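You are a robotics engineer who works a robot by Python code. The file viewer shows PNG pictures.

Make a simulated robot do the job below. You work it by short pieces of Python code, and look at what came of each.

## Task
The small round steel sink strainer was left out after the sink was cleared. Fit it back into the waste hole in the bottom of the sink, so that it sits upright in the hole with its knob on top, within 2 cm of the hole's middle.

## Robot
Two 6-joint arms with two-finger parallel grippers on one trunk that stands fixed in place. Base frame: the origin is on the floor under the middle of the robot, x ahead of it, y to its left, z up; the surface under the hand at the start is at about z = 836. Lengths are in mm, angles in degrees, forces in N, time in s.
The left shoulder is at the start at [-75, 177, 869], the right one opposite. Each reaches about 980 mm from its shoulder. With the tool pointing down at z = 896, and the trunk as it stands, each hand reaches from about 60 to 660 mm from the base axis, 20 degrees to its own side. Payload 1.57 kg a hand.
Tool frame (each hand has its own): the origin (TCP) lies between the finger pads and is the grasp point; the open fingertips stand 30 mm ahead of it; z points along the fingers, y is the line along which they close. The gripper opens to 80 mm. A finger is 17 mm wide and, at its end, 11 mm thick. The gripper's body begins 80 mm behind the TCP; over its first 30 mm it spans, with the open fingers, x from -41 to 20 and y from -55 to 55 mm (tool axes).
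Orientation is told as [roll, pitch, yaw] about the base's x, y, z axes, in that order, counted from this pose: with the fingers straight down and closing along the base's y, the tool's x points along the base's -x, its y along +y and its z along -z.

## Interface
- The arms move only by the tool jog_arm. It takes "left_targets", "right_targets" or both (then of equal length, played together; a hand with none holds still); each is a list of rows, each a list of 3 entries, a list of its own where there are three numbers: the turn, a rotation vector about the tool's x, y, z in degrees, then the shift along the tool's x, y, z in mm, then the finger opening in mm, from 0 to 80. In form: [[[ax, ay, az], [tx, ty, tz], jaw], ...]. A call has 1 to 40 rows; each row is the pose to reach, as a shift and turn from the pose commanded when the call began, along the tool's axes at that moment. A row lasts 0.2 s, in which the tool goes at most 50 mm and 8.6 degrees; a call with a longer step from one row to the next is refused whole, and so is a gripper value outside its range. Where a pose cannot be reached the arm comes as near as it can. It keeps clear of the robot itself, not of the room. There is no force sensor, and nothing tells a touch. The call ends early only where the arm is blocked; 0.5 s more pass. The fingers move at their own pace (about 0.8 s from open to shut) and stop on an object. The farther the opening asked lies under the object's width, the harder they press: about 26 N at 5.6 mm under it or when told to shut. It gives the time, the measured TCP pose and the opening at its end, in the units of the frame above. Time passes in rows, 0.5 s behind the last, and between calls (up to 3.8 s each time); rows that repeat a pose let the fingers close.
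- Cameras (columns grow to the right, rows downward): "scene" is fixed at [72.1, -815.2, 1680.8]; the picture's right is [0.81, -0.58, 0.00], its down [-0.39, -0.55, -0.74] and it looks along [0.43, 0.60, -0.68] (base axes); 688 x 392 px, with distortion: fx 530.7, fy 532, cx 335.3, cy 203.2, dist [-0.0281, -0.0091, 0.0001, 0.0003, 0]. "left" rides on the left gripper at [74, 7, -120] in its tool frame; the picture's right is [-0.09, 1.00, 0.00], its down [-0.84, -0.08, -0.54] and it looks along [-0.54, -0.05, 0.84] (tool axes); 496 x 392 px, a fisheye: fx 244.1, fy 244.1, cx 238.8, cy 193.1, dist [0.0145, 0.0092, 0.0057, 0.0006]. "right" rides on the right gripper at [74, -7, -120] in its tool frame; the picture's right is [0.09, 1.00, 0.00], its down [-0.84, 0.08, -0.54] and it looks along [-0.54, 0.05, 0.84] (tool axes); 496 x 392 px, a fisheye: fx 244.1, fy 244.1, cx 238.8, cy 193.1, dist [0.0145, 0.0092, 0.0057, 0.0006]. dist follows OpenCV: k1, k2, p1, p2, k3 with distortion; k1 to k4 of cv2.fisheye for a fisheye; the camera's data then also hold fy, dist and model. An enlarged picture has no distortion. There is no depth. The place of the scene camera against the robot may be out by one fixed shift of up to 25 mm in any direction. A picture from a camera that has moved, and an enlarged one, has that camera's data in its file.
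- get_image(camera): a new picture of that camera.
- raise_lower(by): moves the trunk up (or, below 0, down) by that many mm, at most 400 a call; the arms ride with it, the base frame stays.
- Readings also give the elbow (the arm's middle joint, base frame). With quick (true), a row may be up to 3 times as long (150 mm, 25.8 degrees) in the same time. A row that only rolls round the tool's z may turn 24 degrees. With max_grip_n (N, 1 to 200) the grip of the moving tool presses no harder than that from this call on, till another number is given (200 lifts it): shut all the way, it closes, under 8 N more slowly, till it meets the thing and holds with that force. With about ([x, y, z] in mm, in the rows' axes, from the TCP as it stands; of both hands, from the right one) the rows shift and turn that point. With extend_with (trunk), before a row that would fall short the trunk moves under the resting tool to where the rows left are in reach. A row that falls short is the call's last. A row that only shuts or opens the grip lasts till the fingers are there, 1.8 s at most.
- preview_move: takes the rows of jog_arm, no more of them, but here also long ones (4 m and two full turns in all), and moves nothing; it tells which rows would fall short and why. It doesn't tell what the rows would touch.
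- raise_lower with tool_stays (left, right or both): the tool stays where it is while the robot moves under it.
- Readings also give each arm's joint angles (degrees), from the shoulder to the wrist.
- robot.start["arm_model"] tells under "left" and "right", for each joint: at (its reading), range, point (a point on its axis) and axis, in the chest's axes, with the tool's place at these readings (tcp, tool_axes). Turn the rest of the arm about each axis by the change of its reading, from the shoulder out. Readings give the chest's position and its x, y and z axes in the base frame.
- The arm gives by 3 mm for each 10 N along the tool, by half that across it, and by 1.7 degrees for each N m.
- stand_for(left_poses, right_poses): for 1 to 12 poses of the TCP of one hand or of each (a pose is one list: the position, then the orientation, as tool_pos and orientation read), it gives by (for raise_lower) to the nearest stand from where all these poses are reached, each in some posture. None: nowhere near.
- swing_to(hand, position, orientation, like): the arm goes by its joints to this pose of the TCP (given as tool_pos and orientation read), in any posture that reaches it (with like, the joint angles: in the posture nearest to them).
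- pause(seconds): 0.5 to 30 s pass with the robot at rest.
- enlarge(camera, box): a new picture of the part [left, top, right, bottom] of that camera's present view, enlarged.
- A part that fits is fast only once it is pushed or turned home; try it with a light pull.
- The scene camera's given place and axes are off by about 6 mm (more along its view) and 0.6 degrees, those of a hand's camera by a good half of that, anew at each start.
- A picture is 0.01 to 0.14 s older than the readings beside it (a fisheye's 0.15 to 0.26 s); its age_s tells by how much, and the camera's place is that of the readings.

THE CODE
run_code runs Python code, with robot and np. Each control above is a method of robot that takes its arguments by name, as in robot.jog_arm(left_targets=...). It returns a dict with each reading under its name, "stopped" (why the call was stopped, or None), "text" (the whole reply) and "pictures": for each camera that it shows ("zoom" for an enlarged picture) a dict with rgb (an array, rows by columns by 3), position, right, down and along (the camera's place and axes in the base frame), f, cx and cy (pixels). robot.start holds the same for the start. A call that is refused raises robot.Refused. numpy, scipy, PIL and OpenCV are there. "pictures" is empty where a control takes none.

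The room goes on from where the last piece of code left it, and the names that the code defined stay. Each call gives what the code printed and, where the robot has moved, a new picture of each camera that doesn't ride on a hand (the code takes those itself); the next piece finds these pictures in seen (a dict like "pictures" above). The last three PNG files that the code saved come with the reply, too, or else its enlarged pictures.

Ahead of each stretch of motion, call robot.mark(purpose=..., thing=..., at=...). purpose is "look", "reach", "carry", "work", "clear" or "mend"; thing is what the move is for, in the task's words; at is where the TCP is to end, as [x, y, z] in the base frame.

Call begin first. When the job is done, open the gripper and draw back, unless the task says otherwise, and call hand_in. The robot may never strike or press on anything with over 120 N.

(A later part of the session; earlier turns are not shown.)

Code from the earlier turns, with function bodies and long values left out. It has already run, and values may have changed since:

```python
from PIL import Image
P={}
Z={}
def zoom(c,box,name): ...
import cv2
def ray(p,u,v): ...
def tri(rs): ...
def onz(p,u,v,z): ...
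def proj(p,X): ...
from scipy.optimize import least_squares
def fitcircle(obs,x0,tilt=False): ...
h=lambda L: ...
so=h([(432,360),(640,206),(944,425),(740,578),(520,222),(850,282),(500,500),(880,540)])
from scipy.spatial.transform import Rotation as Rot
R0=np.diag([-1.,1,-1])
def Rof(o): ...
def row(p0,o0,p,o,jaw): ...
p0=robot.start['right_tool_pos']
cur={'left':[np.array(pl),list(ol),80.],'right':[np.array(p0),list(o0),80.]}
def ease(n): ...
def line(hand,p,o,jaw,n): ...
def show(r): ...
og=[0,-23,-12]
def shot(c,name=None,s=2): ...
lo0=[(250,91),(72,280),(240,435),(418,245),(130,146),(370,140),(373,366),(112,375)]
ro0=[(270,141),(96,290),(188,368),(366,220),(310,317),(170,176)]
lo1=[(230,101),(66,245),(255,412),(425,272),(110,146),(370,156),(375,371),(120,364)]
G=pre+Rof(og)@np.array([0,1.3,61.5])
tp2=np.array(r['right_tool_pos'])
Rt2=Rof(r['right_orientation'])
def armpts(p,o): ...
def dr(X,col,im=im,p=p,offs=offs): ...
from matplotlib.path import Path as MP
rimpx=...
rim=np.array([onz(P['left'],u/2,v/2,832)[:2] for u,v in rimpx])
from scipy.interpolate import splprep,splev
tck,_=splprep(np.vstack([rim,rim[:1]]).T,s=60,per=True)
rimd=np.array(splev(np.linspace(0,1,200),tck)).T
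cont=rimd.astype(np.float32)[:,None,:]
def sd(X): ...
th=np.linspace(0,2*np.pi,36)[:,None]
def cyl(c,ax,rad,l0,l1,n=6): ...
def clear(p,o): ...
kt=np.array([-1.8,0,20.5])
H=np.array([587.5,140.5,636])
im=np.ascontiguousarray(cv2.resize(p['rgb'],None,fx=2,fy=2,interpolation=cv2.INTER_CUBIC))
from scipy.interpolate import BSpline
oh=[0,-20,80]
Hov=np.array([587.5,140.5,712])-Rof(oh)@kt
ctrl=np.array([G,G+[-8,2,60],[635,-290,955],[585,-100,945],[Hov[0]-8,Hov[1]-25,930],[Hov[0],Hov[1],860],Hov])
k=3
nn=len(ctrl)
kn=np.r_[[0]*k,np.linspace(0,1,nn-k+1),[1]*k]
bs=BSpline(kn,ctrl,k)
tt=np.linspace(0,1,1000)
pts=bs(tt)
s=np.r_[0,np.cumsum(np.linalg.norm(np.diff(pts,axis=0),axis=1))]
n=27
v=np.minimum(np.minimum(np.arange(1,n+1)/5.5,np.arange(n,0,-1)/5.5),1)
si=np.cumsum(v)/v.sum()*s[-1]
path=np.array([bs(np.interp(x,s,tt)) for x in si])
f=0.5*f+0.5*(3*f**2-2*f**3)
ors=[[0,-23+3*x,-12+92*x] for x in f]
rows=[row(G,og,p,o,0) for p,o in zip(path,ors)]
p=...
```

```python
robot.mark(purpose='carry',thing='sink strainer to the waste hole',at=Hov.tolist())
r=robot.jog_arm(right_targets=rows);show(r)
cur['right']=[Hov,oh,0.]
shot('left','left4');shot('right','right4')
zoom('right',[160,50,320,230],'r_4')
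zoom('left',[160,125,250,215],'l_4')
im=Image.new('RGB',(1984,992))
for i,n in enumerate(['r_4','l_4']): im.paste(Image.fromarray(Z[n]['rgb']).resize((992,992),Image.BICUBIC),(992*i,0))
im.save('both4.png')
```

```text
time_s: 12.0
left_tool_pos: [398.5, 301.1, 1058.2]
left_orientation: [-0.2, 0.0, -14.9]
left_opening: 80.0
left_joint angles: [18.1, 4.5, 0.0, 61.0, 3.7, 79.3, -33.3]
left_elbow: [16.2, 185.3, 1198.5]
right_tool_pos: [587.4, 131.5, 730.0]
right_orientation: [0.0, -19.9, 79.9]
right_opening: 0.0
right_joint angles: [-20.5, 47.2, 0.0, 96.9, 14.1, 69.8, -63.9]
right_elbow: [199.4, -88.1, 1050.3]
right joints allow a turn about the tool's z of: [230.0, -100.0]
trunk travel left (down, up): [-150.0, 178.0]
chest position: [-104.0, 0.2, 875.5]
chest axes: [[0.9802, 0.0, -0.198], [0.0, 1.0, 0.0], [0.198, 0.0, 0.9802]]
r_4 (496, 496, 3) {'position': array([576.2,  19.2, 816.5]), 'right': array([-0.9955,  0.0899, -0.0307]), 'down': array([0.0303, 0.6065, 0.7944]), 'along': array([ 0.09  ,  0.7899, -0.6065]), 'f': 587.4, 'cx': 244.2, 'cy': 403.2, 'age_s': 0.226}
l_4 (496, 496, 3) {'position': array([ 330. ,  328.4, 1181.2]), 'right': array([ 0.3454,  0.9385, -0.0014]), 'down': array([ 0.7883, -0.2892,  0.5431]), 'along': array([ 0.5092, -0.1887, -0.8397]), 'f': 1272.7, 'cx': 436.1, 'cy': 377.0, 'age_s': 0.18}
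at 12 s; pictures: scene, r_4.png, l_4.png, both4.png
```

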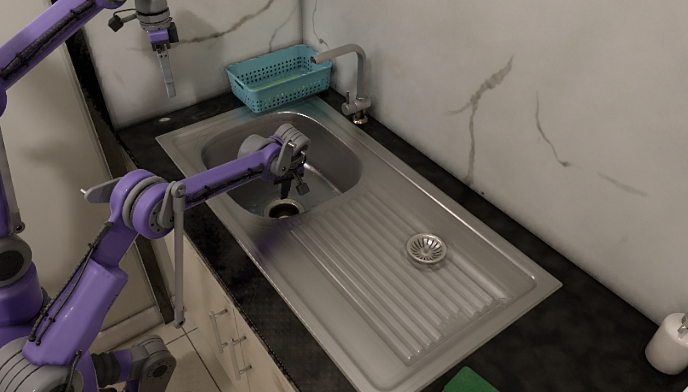

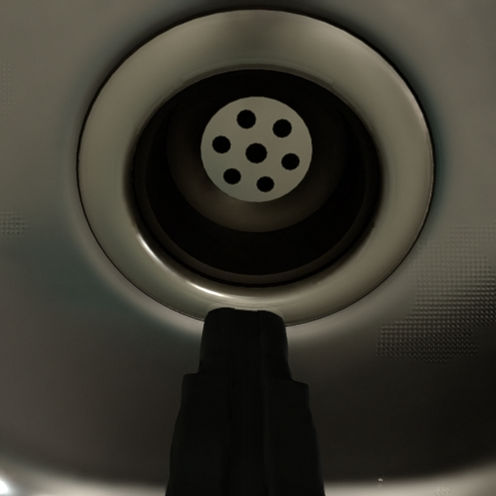

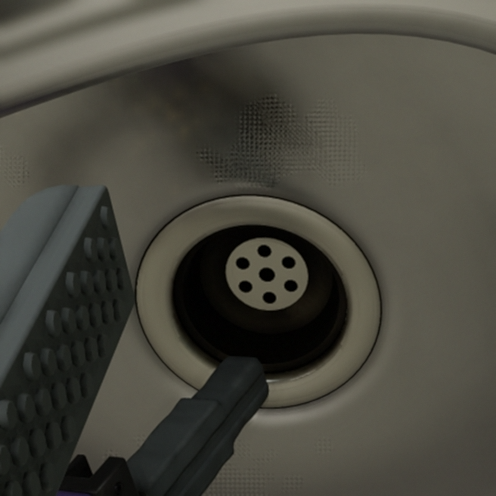

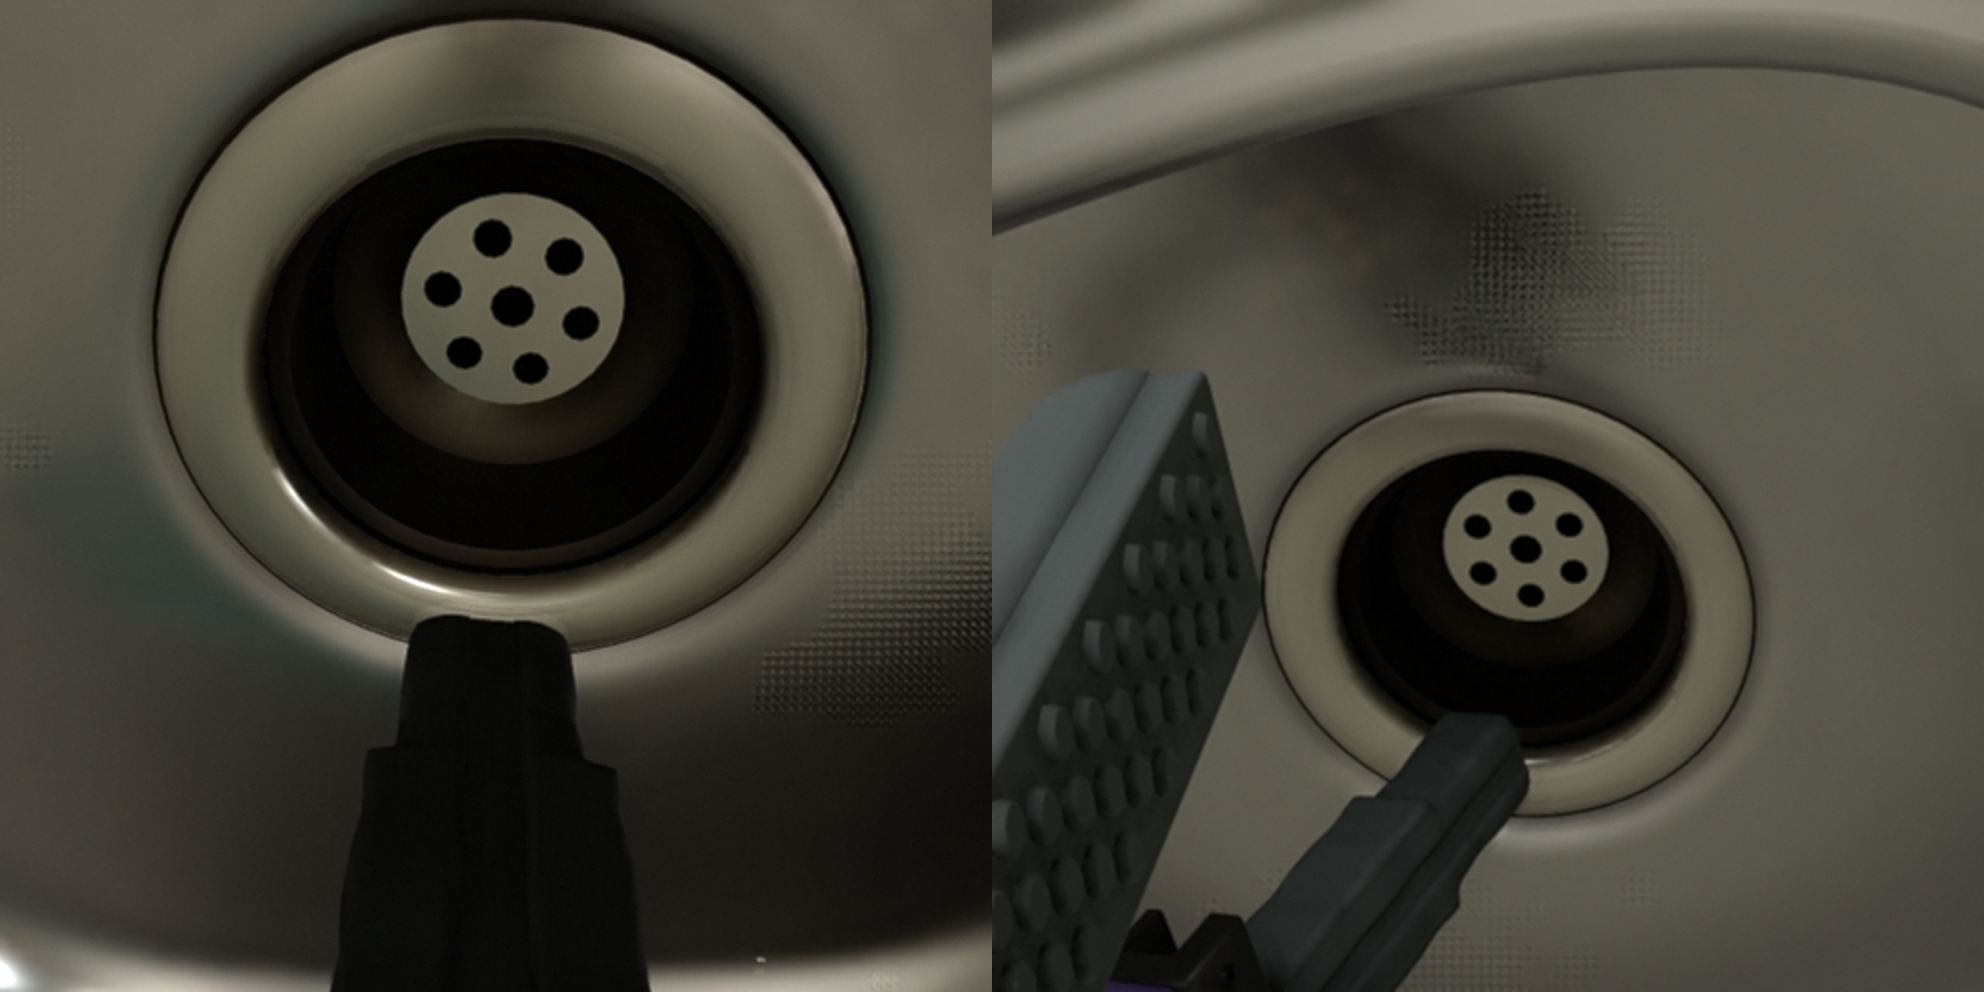

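```python
zoom('scene',[396,222,456,277],'s_str5')
im=Image.fromarray(Z['s_str5']['rgb']);im.resize((im.width*2,im.height*2),Image.BICUBIC).save('s5.png')
r4=h([(155,330),(512,17),(868,340),(600,648),(250,120),(780,125),(240,545),(790,535)])
l4=h([(1263-992,590),(1490-992,389),(1755-992,620),(1545-992,817),(1330-992,445),(1680-992,465),(1700-992,750),(1330-992,742)])
print('flange',fitcircle([(Z['r_4'],r4),(Z['l_hole'],lo0),(Z['r_hole'],ro0),(Z['l_hole1'],lo1)],[550,100,680,55]))
print('flange',fitcircle([(Z['r_4'],r4),(Z['l_4'],l4)],[550,100,680,55]))
print('flange',fitcircle([(Z['r_4'],r4),(Z['r_hole'],ro0)],[550,100,680,55]))
print('grid',tri([ray(Z['r_4'],256,153),ray(Z['l_4'],266.5,274.5)]),tri([ray(Z['r_4'],256,153),ray(Z['r_hole'],198,226)]))
tp4=np.array(r['right_tool_pos']);Rt4=Rof(r['right_orientation'])
print(proj(Z['r_4'],tp4+Rt4@[8.5,0,30]),proj(Z['l_4'],[tp4+Rt4@[8.5,0,30],tp4+Rt4@[-8.5,0,30]]))
```

```text
s_str5 (389, 688, 3) {'position': array([  72.1, -815.2, 1680.8]), 'right': array([ 0.8143, -0.5804,  0.    ]), 'down': array([-0.3919, -0.5498, -0.7377]), 'along': array([ 0.4281,  0.6007, -0.6752]), 'f': 3745.5, 'cx': -296.9, 'cy': -132.3, 'age_s': 0.082}
flange (array([588.708, 139.884, 639.413,  59.617]), np.float64(2.14))
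flange (array([589.807, 138.625, 639.373,  59.961]), np.float64(0.58))
flange (array([588.583, 136.573, 642.748,  58.373]), np.float64(1.13))
grid (array([589.71747271, 138.77057579, 605.35972697]), [0.9, 0.9]) (array([588.71864549, 137.91984038, 607.89097208]), [0.9, 0.9])
[[252.73520791 317.91547714]] [[229.48015131 371.64427165]
 [262.47771244 373.38345053]]
at 12 s; pictures: s_str5.png, s5.png
```

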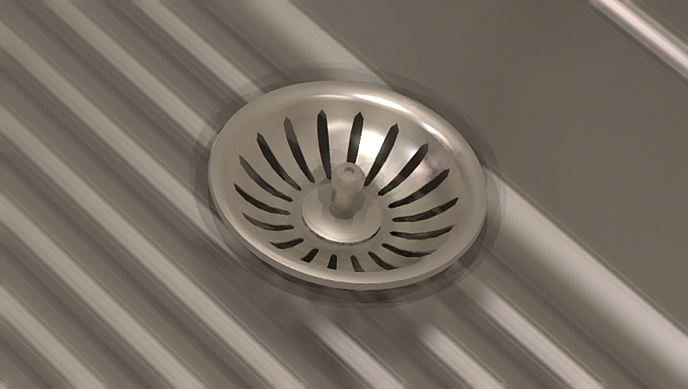

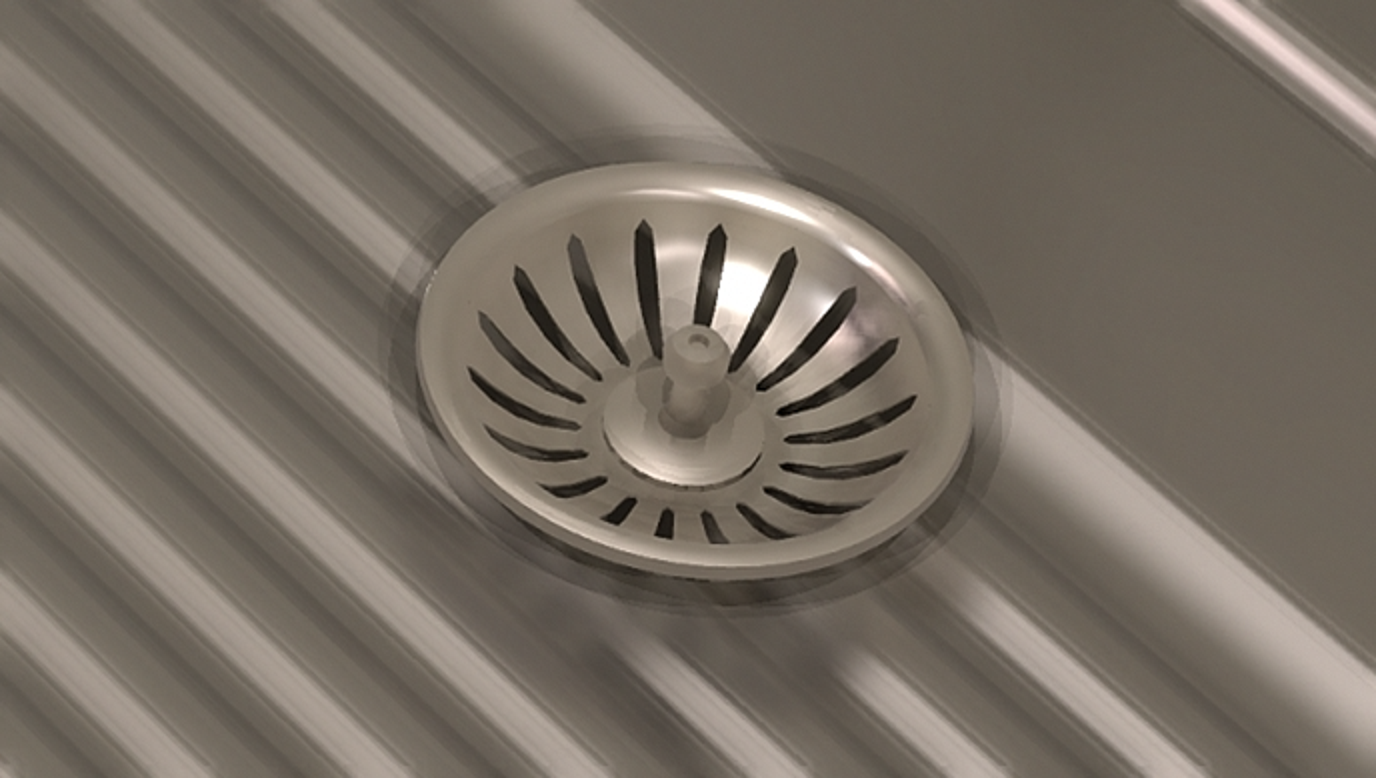

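```python
p=Z['r_str2']
rim2=h([(84,510),(891,520),(490,273),(480,793),(150,372),(830,385),(140,645),(830,685)])
def fit_axis(p,pts,R,z0):
    def res(x):
        return [np.linalg.norm(onz(p,u,v,x[2])[:2]-x[:2])-R for u,v in pts]
    s=least_squares(res,[696,-350,z0]);return s.x,np.std(s.fun)
c,e=fit_axis(p,rim2,40,855);print('rim',c,e, Rt2.T@(c-tp2))
def ring(pts):
    def res(x): return [np.linalg.norm(onz(p,u,v,x[1])[:2]-c[:2])-x[0] for u,v in h(pts)]
    s=least_squares(res,[15,845]);return (s.x-[0,c[2]]).round(1),np.std(s.fun).round(2)
print('cap',ring([(381,470),(600,480),(492,399),(420,418),(565,423),(430,540),(550,543)]))
print('slot in',ring([(494,362),(350,445),(632,457),(403,537),(575,542),(398,385),(590,391),(367,411),(619,421)]))
print('slot out',ring([(483,728),(172,497),(809,522),(186,571),(789,595),(200,420),(789,446),(387,714),(580,722)]))
print('stem base',ring([(459,485),(526,490),(493,461)]))
print('head low',ring([(441,575),(530,580),(486,541)]))
print('top face',ring([(453,608),(515,610),(484,632),(485,586)]))
for dz in [6,4,2,0]: print(dz,proj(p,c+[0,0,dz])*2, Rt2.T@(c+[0,0,dz]-tp2))
# scene: place then and now
so5=h([(418,330),(660,161),(973,385),(740,566),(510,196),(880,245),(490,478),(905,515)])
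for nm,pt in [('s_str',so),('s_str5',so5)]:
    cc,e=fit_axis(Z[nm],pt,40,860);print(nm,cc,e)
print(onz(Z['s_str'],344.5,186,870),onz(Z['s_str5'],349.5,171,870))
```

```text
rim [ 696.33412276 -350.19453107  856.77124449] 0.505037258519211 [-1.78964469e-01  7.60216859e-03  2.27949927e+01]
cap (array([ 11.7, -14.1]), np.float64(0.3))
slot in (array([ 15.1, -16. ]), np.float64(0.33))
slot out (array([32.4, -4.6]), np.float64(0.18))
stem base (array([  3.6, -13.6]), np.float64(0.1))
head low (array([ 12.5, -12.6]), np.float64(3.33))
top face (array([3.4, 3.4]), np.float64(0.42))
6 [[486.85743715 629.46613604]] [-2.51370817e+00 -2.04445752e-03  1.72678887e+01]
4 [[487.57362104 613.73971593]] [-1.73546027e+00  1.17108452e-03  1.91102567e+01]
2 [[488.27967404 598.23575618]] [-9.57212369e-01  4.38662655e-03  2.09526247e+01]
0 [[488.97580961 582.94956967]] [-1.78964469e-01  7.60216859e-03  2.27949927e+01]
s_str [ 685.85716814 -349.77879327  878.34114908] 1.0137695693629198
s_str5 [  95.35986185 -847.74195487 1680.8       ] 1.0118135262220208e-11
[ 695.58199063 -343.23054711  870.        ] [ 664.4179886  -312.11542721  870.        ]
at 12 s; pictures: none, as the robot has not moved
```

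```python
K2=np.array([667.3,-318.9,857.])
def spline_rows(p0,o0,ctrl,o1,j0,j1,n,s0,s1,ramp=5.5):
    ctrl=np.array(ctrl,float);k=3;nn=len(ctrl);kn=np.r_[[0]*k,np.linspace(0,1,nn-k+1),[1]*k];bs=BSpline(kn,ctrl,k)
    tt=np.linspace(0,1,1000);pts=bs(tt);s=np.r_[0,np.cumsum(np.linalg.norm(np.diff(pts,axis=0),axis=1))]
    v=np.minimum(np.minimum(np.arange(1,n+1)/ramp,np.arange(n,0,-1)/ramp),1);si=np.cumsum(v)/v.sum()*s[-1]
    path=np.array([bs(np.interp(x,s,tt)) for x in si])
    f=np.clip((si-s0)/(s[-1]-s1-s0),0,1);f=0.5*f+0.5*(3*f**2-2*f**3)
    ors=[(np.array(o0)+(np.array(o1)-np.array(o0))*x).tolist() for x in f]
    return [row(p0,o0,p,o,j0+(j1-j0)*x) for p,o,x in zip(path,ors,f)],path,ors
for pit in [-15,-17,-19]:
    og2=[0,pit,-10];G2=K2-Rof(og2)@[-1.5,0,17]-np.array([1.3,0,-1.3]);pre2=G2-Rof(og2)[:,2]*38
    rows,path,ors=spline_rows(Hov,oh,[Hov,[Hov[0],Hov[1],860],[Hov[0]-8,Hov[1]-25,930],[585,-100,940],[625,-270,940],pre2-Rof(og2)[:,2]*18,pre2],og2,0,19,22,60,50,4.5)
    print(pit,G2,pre2,max(armpts(p,o)['D'] for p,o in zip(path,ors)),robot.preview_move(right_targets=rows+[row(Hov,oh,G2,og2,19),row(Hov,oh,G2+[-4,1,30],og2,19)])['text'])
```

```text
-15 [ 660.2400441  -317.88436437  874.33251048] [ 650.55433801 -316.17651306  911.03769188] 644.8856970412546 every row is in reach
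-17 [ 659.69252683 -317.7878223   874.11862329] [ 648.75118981 -315.85856938  910.45820402] 635.2620015561959 every row is in reach
-19 [ 659.15269424 -317.69263525  873.88546355] [ 646.96905662 -315.54433121  909.81516943] 625.5909527955369 every row is in reach
at 12 s; pictures: scene
```

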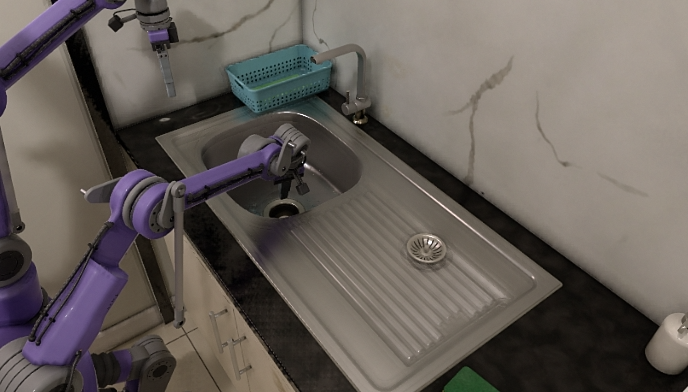

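```python
og2=[0,-16,-10];G2=K2-Rof(og2)@[-1.5,0,17]-np.array([1.3,0,-1.3]);pre2=G2-Rof(og2)[:,2]*38
rows,path,ors=spline_rows(Hov,oh,[Hov,[Hov[0],Hov[1],860],[Hov[0]-8,Hov[1]-25,930],[585,-100,940],[625,-270,940],pre2-Rof(og2)[:,2]*18,pre2],og2,0,19,22,60,50,4.5)
print(min(min(v for k,v in clear(p,o).items() if k not in('D','Fz')) for p,o in zip(path,ors)))
robot.mark(purpose='mend',thing='sink strainer, slipped onto the drainboard: reach for its knob again',at=pre2.tolist())
r=robot.jog_arm(right_targets=rows);show(r)
cur['right']=[pre2,og2,19.]
```

```text
46.364857218289785
time_s: 17.0
left_tool_pos: [398.5, 301.1, 1058.2]
left_orientation: [-0.2, 0.0, -14.9]
left_opening: 80.0
left_joint angles: [18.1, 4.5, 0.0, 61.0, 3.7, 79.3, -33.3]
left_elbow: [16.2, 185.3, 1198.5]
right_tool_pos: [649.1, -315.3, 910.2]
right_orientation: [-0.2, -15.8, -9.9]
right_opening: 19.1
right_joint angles: [12.1, 40.3, 0.0, 68.1, 3.0, 63.0, -2.6]
right_elbow: [189.8, -222.7, 1082.9]
right joints allow a turn about the tool's z of: [170.0, -170.0]
trunk travel left (down, up): [-150.0, 178.0]
chest position: [-103.9, 0.2, 875.5]
chest axes: [[0.9802, 0.0, -0.198], [0.0, 1.0, 0.0], [0.198, 0.0, 0.9802]]
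at 17 s; pictures: scene
```

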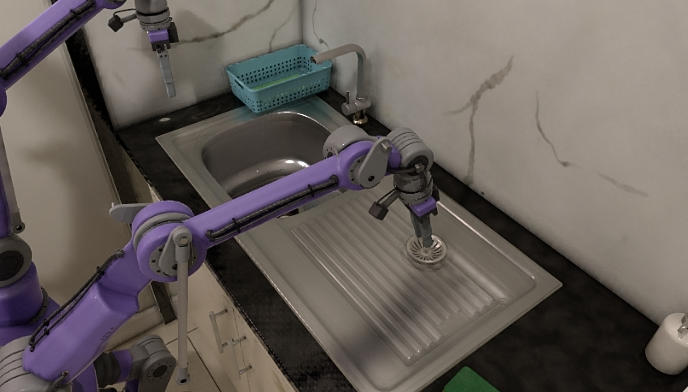

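```python
rr=robot.enlarge(camera='scene',box=[396,205,456,275]);Z['s6']=rr['pictures']['zoom'];print(rr['text'])
zoom('right',[175,90,305,220],'r6')
for n in ['s6','r6']:
    im=Image.fromarray(Z[n]['rgb']);im.resize((im.width*2,im.height*2),Image.BICUBIC).save(n+'.png')
print({k:v for k,v in Z['s6'].items() if k!='rgb'})
```

```text
5.56 times; it has an f, cx and cy of its own
r6 (496, 496, 3) {'position': array([ 546.5, -305.8, 1006.5]), 'right': array([ 0.0845,  0.996 , -0.0278]), 'down': array([ 0.6607, -0.0352,  0.7498]), 'along': array([ 0.7458, -0.0817, -0.6611]), 'f': 856.8, 'cx': 243.1, 'cy': 396.0, 'age_s': 0.21}
{'position': array([  72.1, -815.2, 1680.8]), 'right': array([ 0.8143, -0.5804,  0.    ]), 'down': array([-0.3919, -0.5498, -0.7377]), 'along': array([ 0.4281,  0.6007, -0.6752]), 'f': 2948.8, 'cx': -160.6, 'cy': -10.1, 'age_s': 0.099}
at 17 s; pictures: s6.png, r6.png
```

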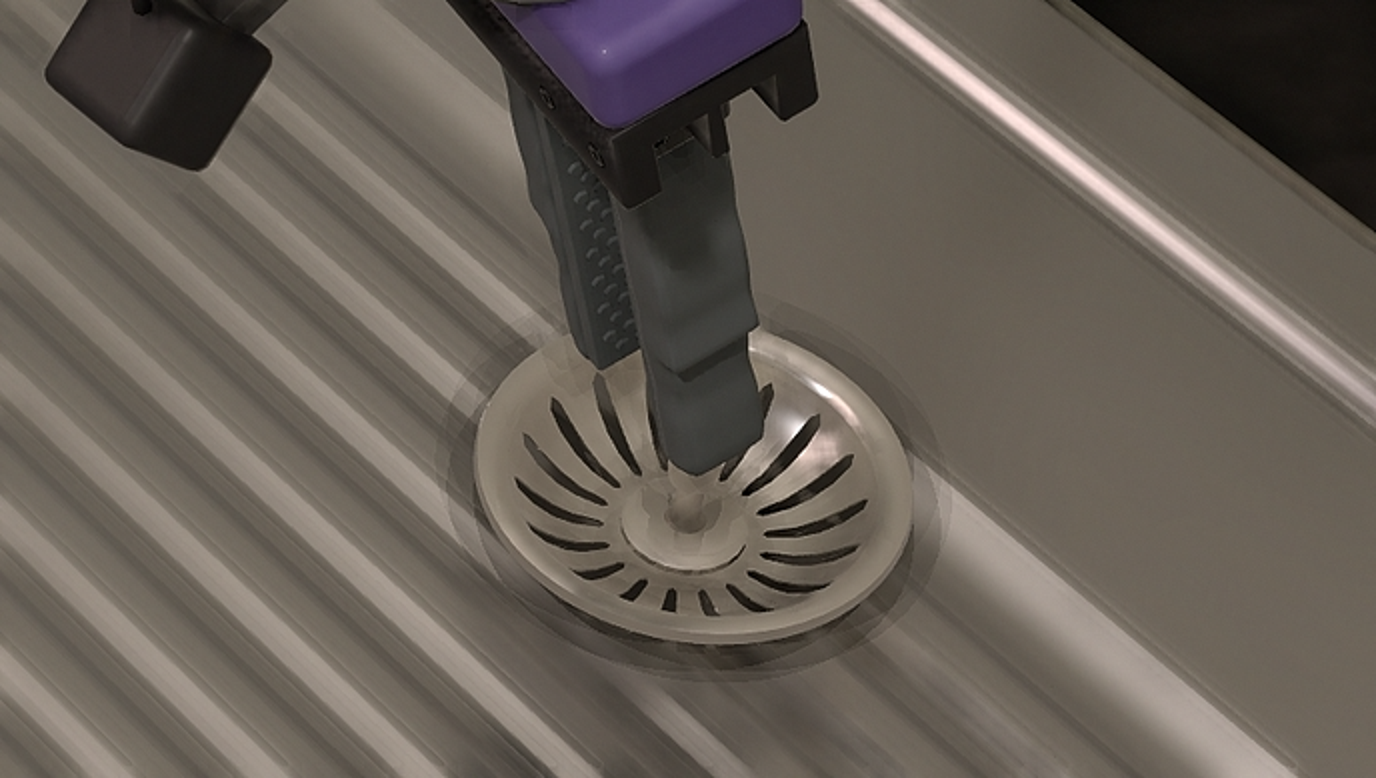

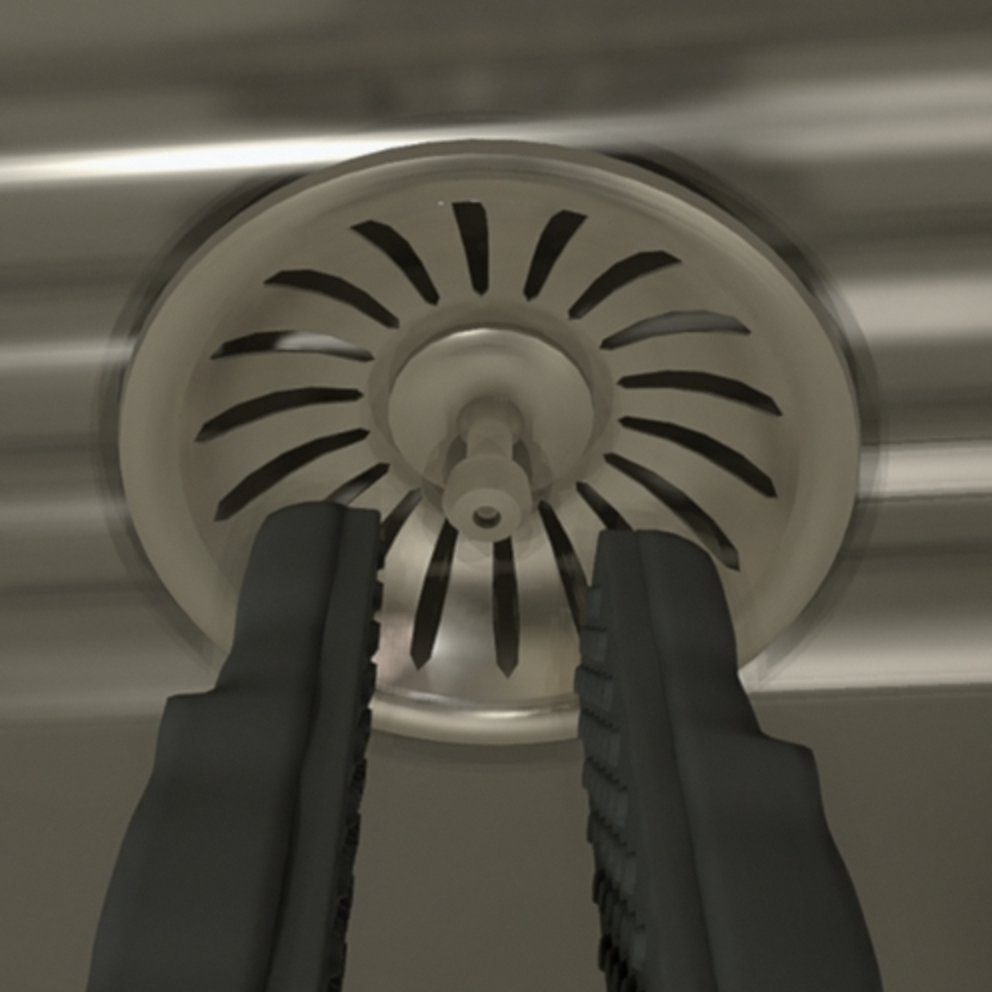

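```python
tp6=np.array(r['right_tool_pos']);Rt6=Rof(r['right_orientation'])
T=lambda x:tp6+Rt6@np.array(x,float)
so_=proj(Z['s6'],[T([8.5,10.4,30]),T([8.5,-20,30]),T([-8.5,-20,30])])-np.array(h([(598,368),(697,475),(764,437)]));print(so_)
ro_=proj(Z['r6'],[T([8.5,-10.4,30]),T([8.5,10.4,30])])-np.array(h([(379,510),(601,531)]));print(ro_)
o,dd=ray(Z['s_str5'],349.5,171);uv=proj(Z['s6'],o+dd*1000)[0]
for offs_ in [so_[0],so_.mean(0)]:
    X,e=tri([ray(Z['s6'],*(uv+offs_)),ray(Z['r6'],*(np.array(h([(487,515)])[0])+ro_.mean(0)))]);print('knob top',X,e,Rt6.T@(X-tp6))
    X,e=tri([ray(Z['s6'],*(np.array(h([(684,522)])[0])+offs_)),ray(Z['r6'],*(np.array(h([(491,411)])[0])+ro_.mean(0)))]);print('cap',X,e,Rt6.T@(X-tp6))
rim6=h([(120,430),(860,445),(480,154),(490,744),(200,260),(780,270),(200,640),(780,645)])
c,e=fit_axis(Z['r6'],[tuple(np.array(q)+ro_.mean(0)) for q in rim6],40,855);print('rim by scale',c,e,Rt6.T@(c+[0,0,3.4]-tp6))
```

```text
[[12.39681856 32.94393836]
 [ 7.72962653 34.31533498]
 [13.61471923 30.37086002]]
[[ 12.84391254  -9.21295018]
 [ 11.58775391 -10.26584463]]
knob top [ 668.1177443  -317.58017467  854.24543106] [0.0, 0.0] [-3.16862101  1.22959308 59.04435215]
cap [ 667.63283314 -317.37682494  835.95963931] [0.3, 0.3] [ 2.3035221   1.40747422 76.49917035]
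knob top [ 667.5232446  -317.53347159  854.88509429] [0.1, 0.1] [-2.77154216  1.17067653 58.26741114]
cap [ 667.05990456 -317.32905273  836.61635316] [0.2, 0.2] [ 2.67568822  1.35328231 75.71154224]
rim by scale [ 580.72926663 -326.49679459 1006.5       ] 4.802738059551279e-14 [  35.80926592  -23.18190046 -113.66754751]
at 17 s; pictures: none, as the robot has not moved
```

```python
p0r=P['right'];R00=Rof([0,0,0])
Mc=R00.T@np.c_[p0r['right'],p0r['down'],p0r['along']];tc=R00.T@(p0r['position']-np.array(p0));print(Mc.round(3),tc)
def toolpose(p):
    R=np.c_[p['right'],p['down'],p['along']]@np.linalg.inv(Mc);return p['position']-R@tc,R
for nm,obs in [('r6',(490,520.5)),('r_str1',(496,644)),('r_str2',(490,482.5)),('r_str3',(491,486)),('r_4',(490,619))]:
    t,R=toolpose(Z[nm]);print(nm,t.round(1),Rot.from_matrix(R@R0).as_euler('xyz',degrees=True).round(1),((proj(Z[nm],t+R@[8.5,0,30])[0]-np.array(h([obs])[0]))/Z[nm]['f']*857).round(1))
tp6,Rt6=toolpose(Z['r6'])
so_=proj(Z['s6'],[T([8.5,10.4,30]),T([8.5,-20,30]),T([-8.5,-20,30])])-np.array(h([(598,368),(697,475),(764,437)]));print(so_)
ro_=proj(Z['r6'],[T([8.5,-10.4,30]),T([8.5,10.4,30])])-np.array(h([(379,510),(601,531)]));print(ro_)
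for offs_ in [so_[0],so_.mean(0)]:
    X,e=tri([ray(Z['s6'],*(uv+offs_)),ray(Z['r6'],*(np.array(h([(487,515)])[0])+ro_.mean(0)))]);print('knob top',X,e,Rt6.T@(X-tp6))
def fit_axis(p,pts,R,x0):
    def res(x):
        return [np.linalg.norm(onz(p,u,v,x[2])[:2]-x[:2])-R for u,v in pts]
    s=least_squares(res,x0);return s.x,np.std(s.fun)
c,e=fit_axis(Z['r6'],[tuple(np.array(q)+ro_.mean(0)) for q in rim6],40,[667,-318,854]);print('rim by scale',c,e,Rt6.T@(c+[0,0,3.4]-tp6))
```

```text
[[ 0.091 -0.837 -0.54 ]
 [ 0.996  0.076  0.05 ]
 [-0.    -0.542  0.84 ]] [  73.1   -7.6 -118.4]
r6 [ 648.9 -316.2  912.6] [ -0.2 -15.9  -9.8] [ 7.2 -2.1]
r_str1 [ 662.2 -344.6  934.9] [  0.  -22.9 -12. ] [ 7.9 -1.5]
r_str2 [ 686.4 -347.5  879.7] [ -0.  -22.9 -11.9] [ 7.2 -0.1]
r_str3 [ 686.3 -347.5  879.9] [ -0.1 -22.9 -11.9] [ 6.6 -2. ]
r_4 [587.8 127.9 730.1] [  0.  -19.9  79.9] [ 8. -1.]
[[14.43799649 30.26123381]
 [ 9.9846569  31.66595265]
 [15.90681361 27.61464913]]
[[ 7.03969068 -1.54375196]
 [ 6.9187908  -2.64996955]]
knob top [ 667.75826896 -318.68518936  857.0984945 ] [0.2, 0.2] [-3.10988551  0.9919265  58.54064406]
knob top [ 667.23666766 -318.63791002  857.67153924] [0.2, 0.2] [-2.76440156  0.94714544 57.8468452 ]
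rim by scale [ 664.59922302 -318.34269601  858.4113624 ] 0.430988858828517 [-1.34779192  0.77204461 53.14090193]
at 17 s; pictures: none, as the robot has not moved
```

```python
G2=pre2+Rof(og2)@np.array([-1.2,0.9,39.5])
rr=line('right',G2,og2,19,5)
robot.mark(purpose='mend',thing='knob of the sink strainer: grip it again, deeper',at=G2.tolist())
r=robot.jog_arm(right_targets=rr);show(r)
cur['right']=[G2,og2,19.]
```

```text
time_s: 18.5
left_tool_pos: [398.4, 301.1, 1058.2]
left_orientation: [-0.2, 0.0, -14.9]
left_opening: 80.0
left_joint angles: [18.1, 4.5, 0.0, 61.0, 3.7, 79.3, -33.3]
left_elbow: [16.2, 185.3, 1198.5]
right_tool_pos: [662.7, -315.3, 873.5]
right_orientation: [-0.2, -15.8, -10.0]
right_opening: 19.1
right_joint angles: [11.7, 42.5, 0.0, 73.0, 2.8, 63.0, -2.2]
right_elbow: [199.5, -225.4, 1069.3]
right joints allow a turn about the tool's z of: [170.0, -170.0]
trunk travel left (down, up): [-150.0, 178.0]
chest position: [-104.0, 0.2, 875.5]
chest axes: [[0.9802, 0.0, -0.198], [0.0, 1.0, 0.0], [0.198, 0.0, 0.9802]]
at 18 s; pictures: scene
```

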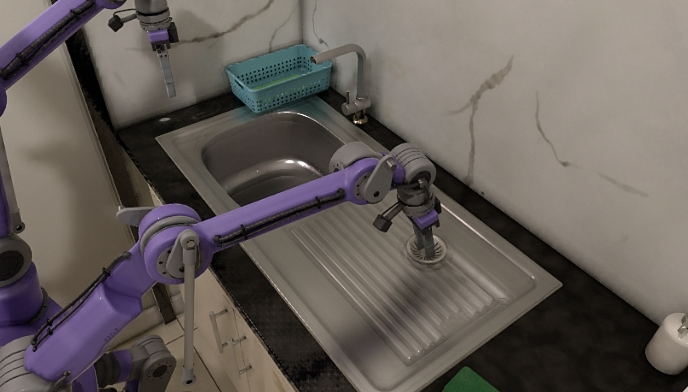

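```python
zoom('scene',[396,215,456,275],'s7')
zoom('right',[170,90,310,230],'r7')
for n in ['s7','r7']:
    im=Image.fromarray(Z[n]['rgb']);im.resize((im.width*2,im.height*2),Image.BICUBIC).save(n+'.png')
print(toolpose(Z['r7'])[0])
```

```text
s7 (389, 688, 3) {'position': array([  72.1, -815.2, 1680.8]), 'right': array([ 0.8143, -0.5804,  0.    ]), 'down': array([-0.3919, -0.5498, -0.7377]), 'along': array([ 0.4281,  0.6007, -0.6752]), 'f': 3441.0, 'cx': -244.8, 'cy': -76.6, 'age_s': 0.112}
r7 (496, 496, 3) {'position': array([ 558.5, -305.9,  968.7]), 'right': array([ 0.0837,  0.9961, -0.0284]), 'down': array([ 0.6622, -0.0343,  0.7485]), 'along': array([ 0.7446, -0.0815, -0.6625]), 'f': 792.5, 'cx': 243.3, 'cy': 368.5, 'age_s': 0.222}
[ 660.73677625 -316.30188937  874.56774644]
at 18 s; pictures: s7.png, r7.png
```

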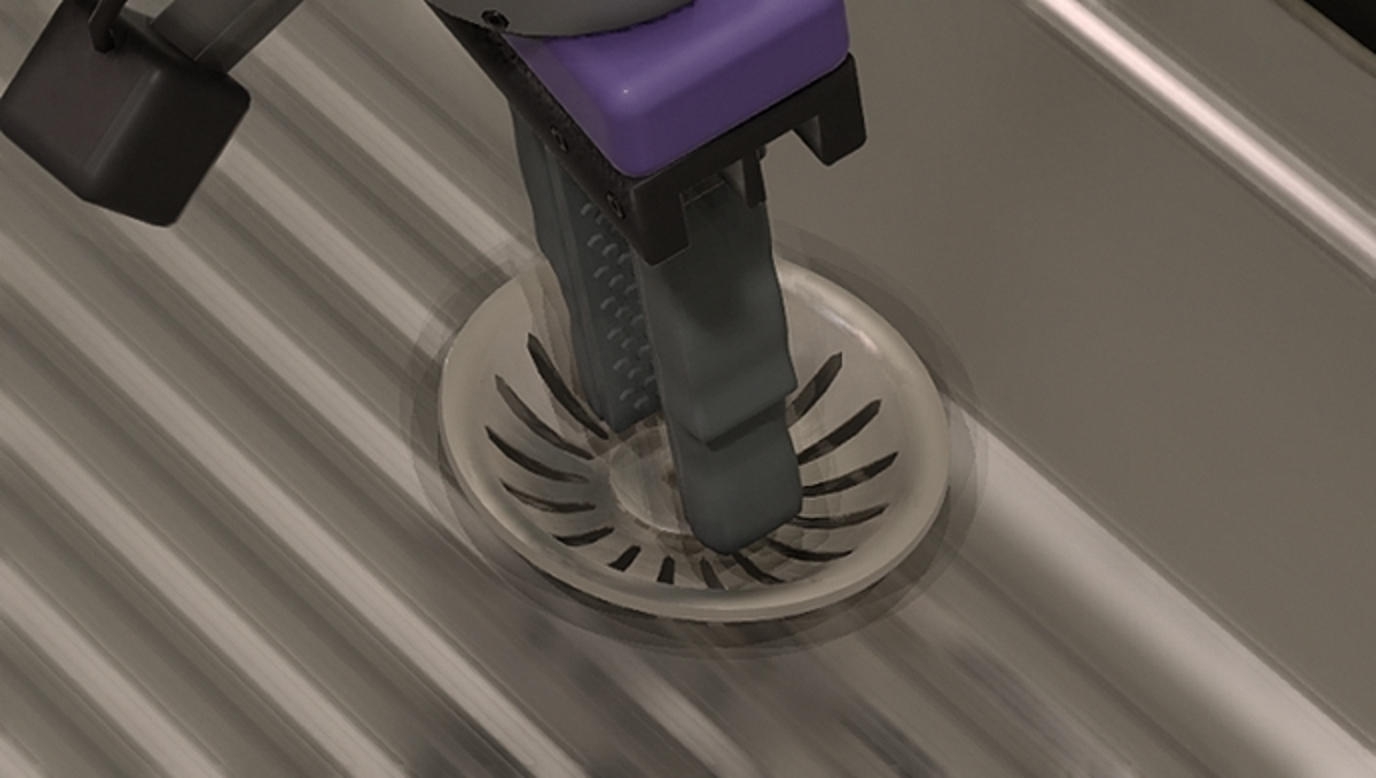

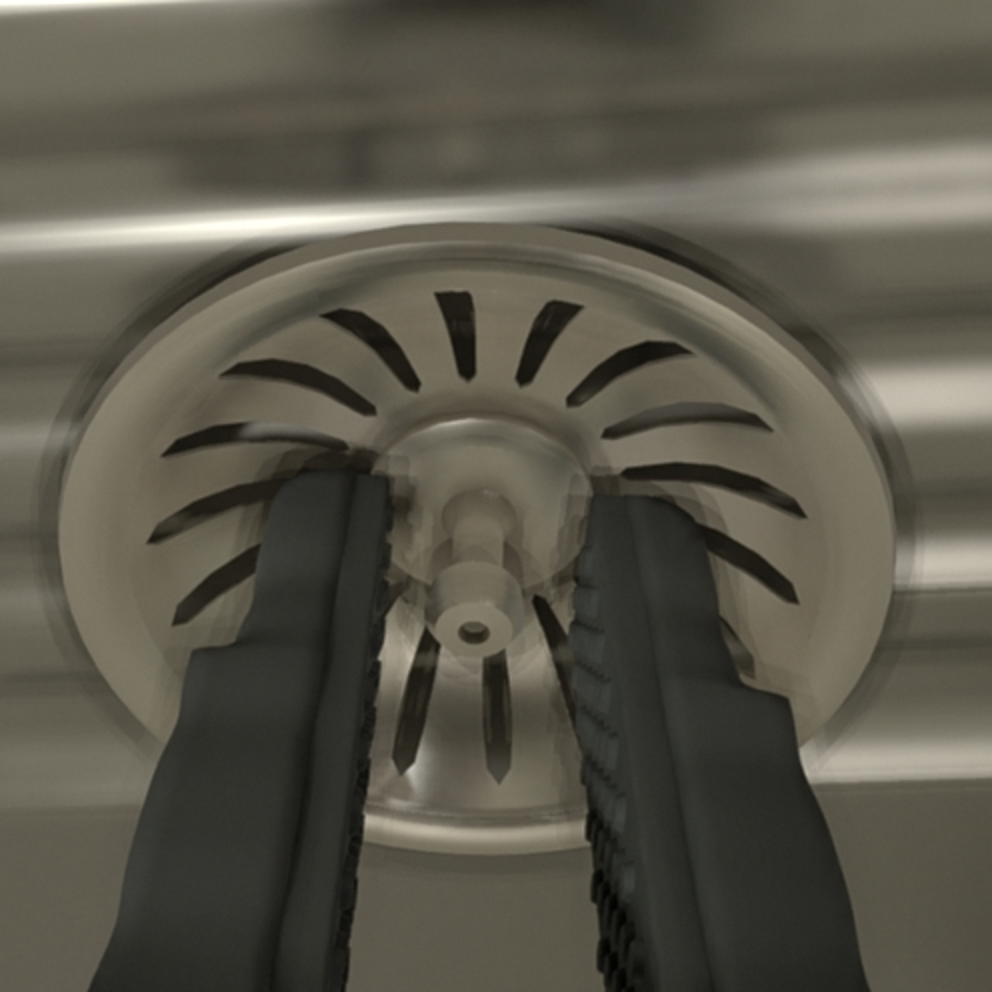

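```python
tp7,Rt7=toolpose(Z['r7'])
T=lambda x:tp7+Rt7@np.array(x,float)
so7=proj(Z['s7'],[T([8.5,10.4,30])])[0]-np.array(h([(618,434)])[0]);ro7=np.array([7.3,-1.8])*792.5/857
uv=proj(Z['s7'],o+dd*1000)[0]
X,e=tri([ray(Z['s7'],*(uv+so7)),ray(Z['r7'],*(np.array(h([(474,632)])[0])+ro7))]);print('knob top',X,e,Rt7.T@(X-tp7),'tip corner below top',X[2]-T([8.5,0,30])[2])
Xc,e=tri([ray(Z['s7'],*(np.array(h([(683,478)])[0])+so7)),ray(Z['r7'],*(np.array(h([(480,505)])[0])+ro7))]);print('cap',Xc,e,'tip corner above cap',T([8.5,0,30])[2]-Xc[2])
rim7=h([(60,525),(894,540),(470,241),(480,853),(130,370),(830,385),(130,710),(825,725)])
c,e=fit_axis(Z['r7'],[tuple(np.array(q)+ro7) for q in rim7],40,[667,-318,854]);print('by scale',Rt7.T@(c+[0,0,3.4]-tp7),'tip corner above cap',T([8.5,0,30])[2]-(c[2]-13.8))
```

```text
knob top [ 666.62558277 -318.10575181  858.27371986] [0.0, 0.0] [-1.4554514  -0.70628472 17.34445845] tip corner below top 14.886564974914108
cap [ 666.11734318 -317.8709127   840.37171598] [0.3, 0.3] tip corner above cap 3.01543890614721
by scale [-0.42257689 -0.70831292 15.87330295] tip corner above cap 1.1781506199921523
at 18 s; pictures: none, as the robot has not moved
```

```python
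r=robot.jog_arm(right_targets=[[[0,0,0],[0,0,0],0]]*2,max_grip_n=16);print(r['time_s'],r['right_opening'],r['stopped'])
cur['right']=[G2,og2,0.]
if 5<r['right_opening']<12:
    Lf=G2+np.array([-4,1,20])
    robot.mark(purpose='carry',thing='sink strainer: lift it and check the hold',at=Lf.tolist())
    r=robot.jog_arm(right_targets=line('right',Lf,og2,0,4));show(r)
    cur['right']=[Lf,og2,0.]
```

```text
19.6 8.4 None
time_s: 20.7
left_tool_pos: [398.5, 301.1, 1058.2]
left_orientation: [-0.2, 0.0, -14.9]
left_opening: 80.0
left_joint angles: [18.1, 4.5, 0.0, 61.0, 3.7, 79.3, -33.3]
left_elbow: [16.2, 185.3, 1198.5]
right_tool_pos: [658.8, -314.8, 893.1]
right_orientation: [-0.2, -15.8, -9.9]
right_opening: 8.4
right_joint angles: [11.8, 42.1, 0.0, 69.7, 2.8, 63.0, -2.3]
right_elbow: [195.9, -225.2, 1073.4]
right joints allow a turn about the tool's z of: [170.0, -170.0]
trunk travel left (down, up): [-150.0, 178.0]
chest position: [-104.0, 0.2, 875.5]
chest axes: [[0.9802, 0.0, -0.198], [0.0, 1.0, 0.0], [0.198, 0.0, 0.9802]]
at 21 s; pictures: scene
```

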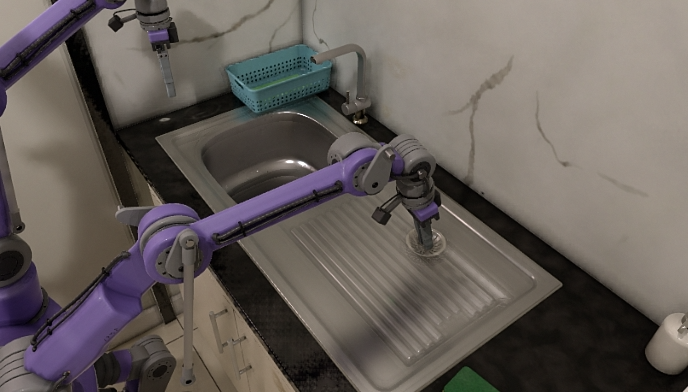

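```python
zoom('scene',[396,210,456,270],'s8')
zoom('right',[170,90,310,230],'r8')
for n in ['s8','r8']:
    im=Image.fromarray(Z[n]['rgb']);im.resize((im.width*2,im.height*2),Image.BICUBIC).save(n+'.png')
print(toolpose(Z['r8'])[0])
```

```text
s8 (389, 688, 3) {'position': array([  72.1, -815.2, 1680.8]), 'right': array([ 0.8143, -0.5804,  0.    ]), 'down': array([-0.3919, -0.5498, -0.7377]), 'along': array([ 0.4281,  0.6007, -0.6752]), 'f': 3436.0, 'cx': -244.0, 'cy': -43.8, 'age_s': 0.088}
r8 (496, 496, 3) {'position': array([ 556. , -304.4,  988.2]), 'right': array([ 0.0819,  0.9962, -0.03  ]), 'down': array([ 0.6607, -0.0317,  0.75  ]), 'along': array([ 0.7462, -0.0812, -0.6608]), 'f': 792.5, 'cx': 243.3, 'cy': 368.5, 'age_s': 0.198}
[ 658.46174077 -314.76623633  894.29962432]
at 21 s; pictures: s8.png, r8.png
```

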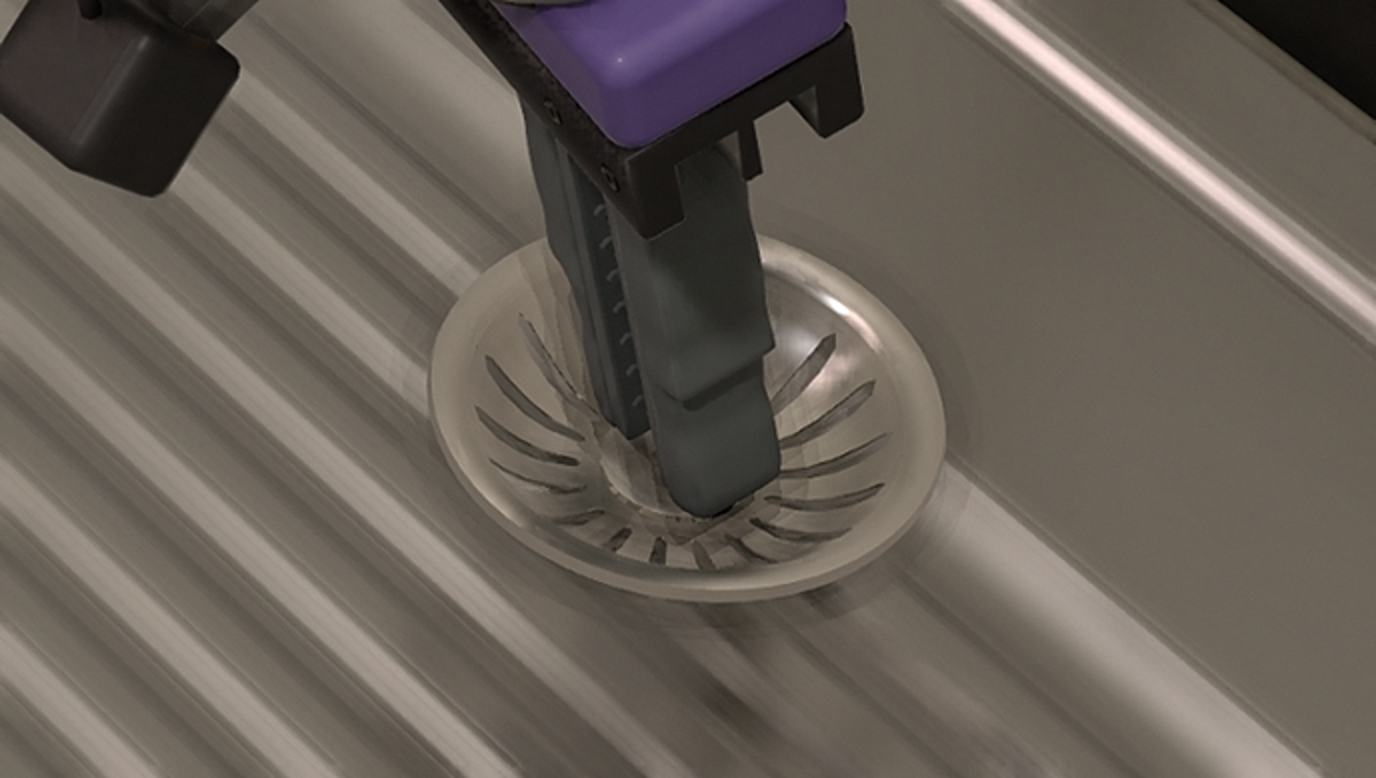

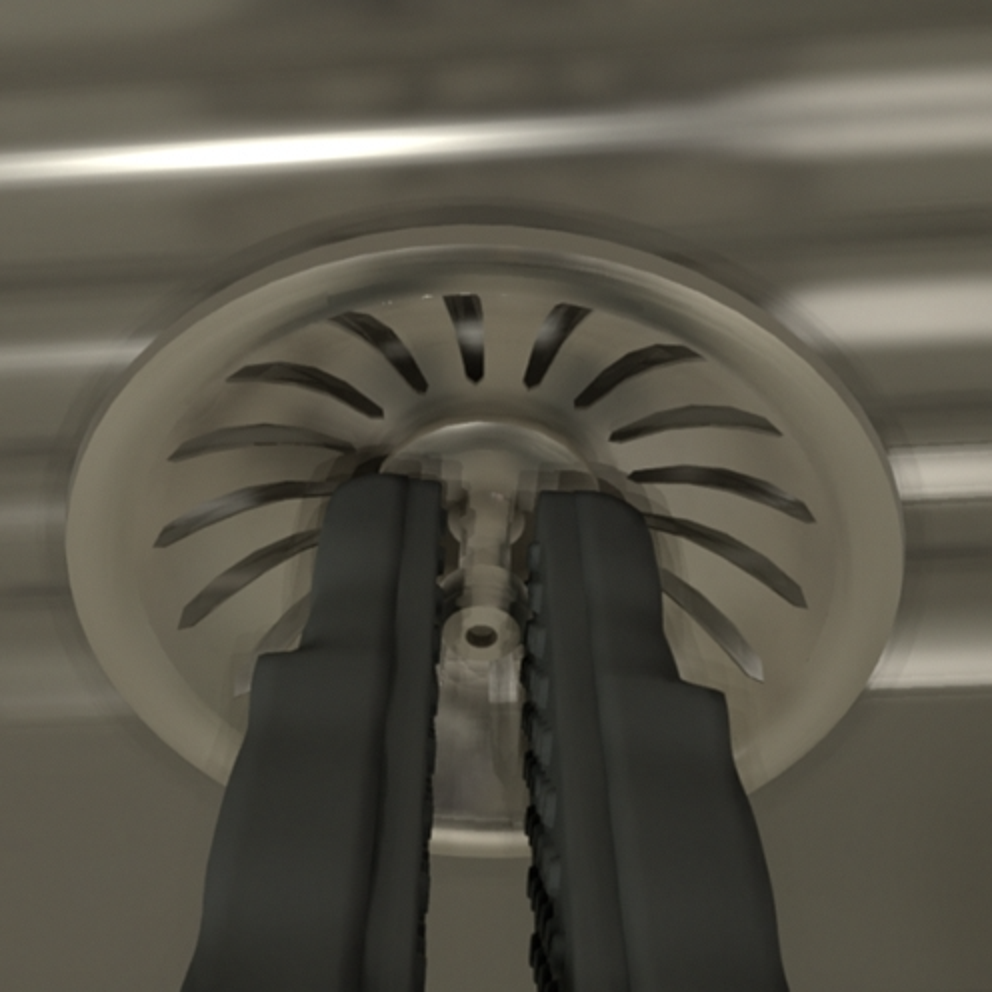

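```python
kt=np.array([-1.0,0,16.5]);oh=[0,-16,70]
HC=np.array([589.5,138.5])
Hov=np.r_[HC,700]-Rof(oh)@kt-np.array([1.2,0,-1.0])
Fin=np.r_[HC,636]-Rof(oh)@kt
print(Hov,{k:round(float(v)) for k,v in clear(Fin,oh).items()})
rows,path,ors=spline_rows(Lf,og2,[Lf,Lf+[-12,14,28],[612,-235,935],[582,-80,932],[Hov[0]-10,Hov[1]-28,915],[Hov[0],Hov[1],840],Hov],oh,0,0,28,40,70,6.5)
print('strainer clearance',min(sd(cyl(p+Rof(o)@kt,np.array([0,0,1.]),41,-30,0,3)).min() for p,o in zip(path[4:],ors[4:])),'arm',min(min(v for k,v in clear(p,o).items() if k not in('D','Fz')) for p,o in zip(path,ors)))
pv=robot.preview_move(right_targets=rows+[row(Lf,og2,Fin,oh,0)])['text'];print(pv)
if pv.startswith('every row'):
    robot.mark(purpose='carry',thing='sink strainer to the waste hole',at=Hov.tolist())
    r=robot.jog_arm(right_targets=rows);show(r)
    cur['right']=[Hov,oh,0.]
```

```text
[586.41571593 133.32297205 716.58518063] {'F': 20, 'fore': 36, 'rod': 37, 'W': 85, 'cam': 52, 'D': 591, 'Fz': 881}
strainer clearance 41.546930697583775 arm 56.909814671416484
every row is in reach
time_s: 26.8
left_tool_pos: [398.4, 301.1, 1058.2]
left_orientation: [-0.2, 0.0, -14.9]
left_opening: 80.0
left_joint angles: [18.1, 4.5, 0.0, 61.0, 3.7, 79.3, -33.3]
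left_elbow: [16.2, 185.3, 1198.5]
right_tool_pos: [586.6, 134.4, 715.6]
right_orientation: [-0.1, -15.8, 69.9]
right_opening: 8.4
right_joint angles: [-22.4, 47.6, 0.0, 98.6, 7.8, 68.9, -50.4]
right_elbow: [201.2, -77.9, 1049.3]
right joints allow a turn about the tool's z of: [220.0, -120.0]
trunk travel left (down, up): [-150.0, 178.0]
chest position: [-104.0, 0.2, 875.5]
chest axes: [[0.9802, 0.0, -0.198], [0.0, 1.0, 0.0], [0.198, 0.0, 0.9802]]
at 27 s; pictures: scene
```

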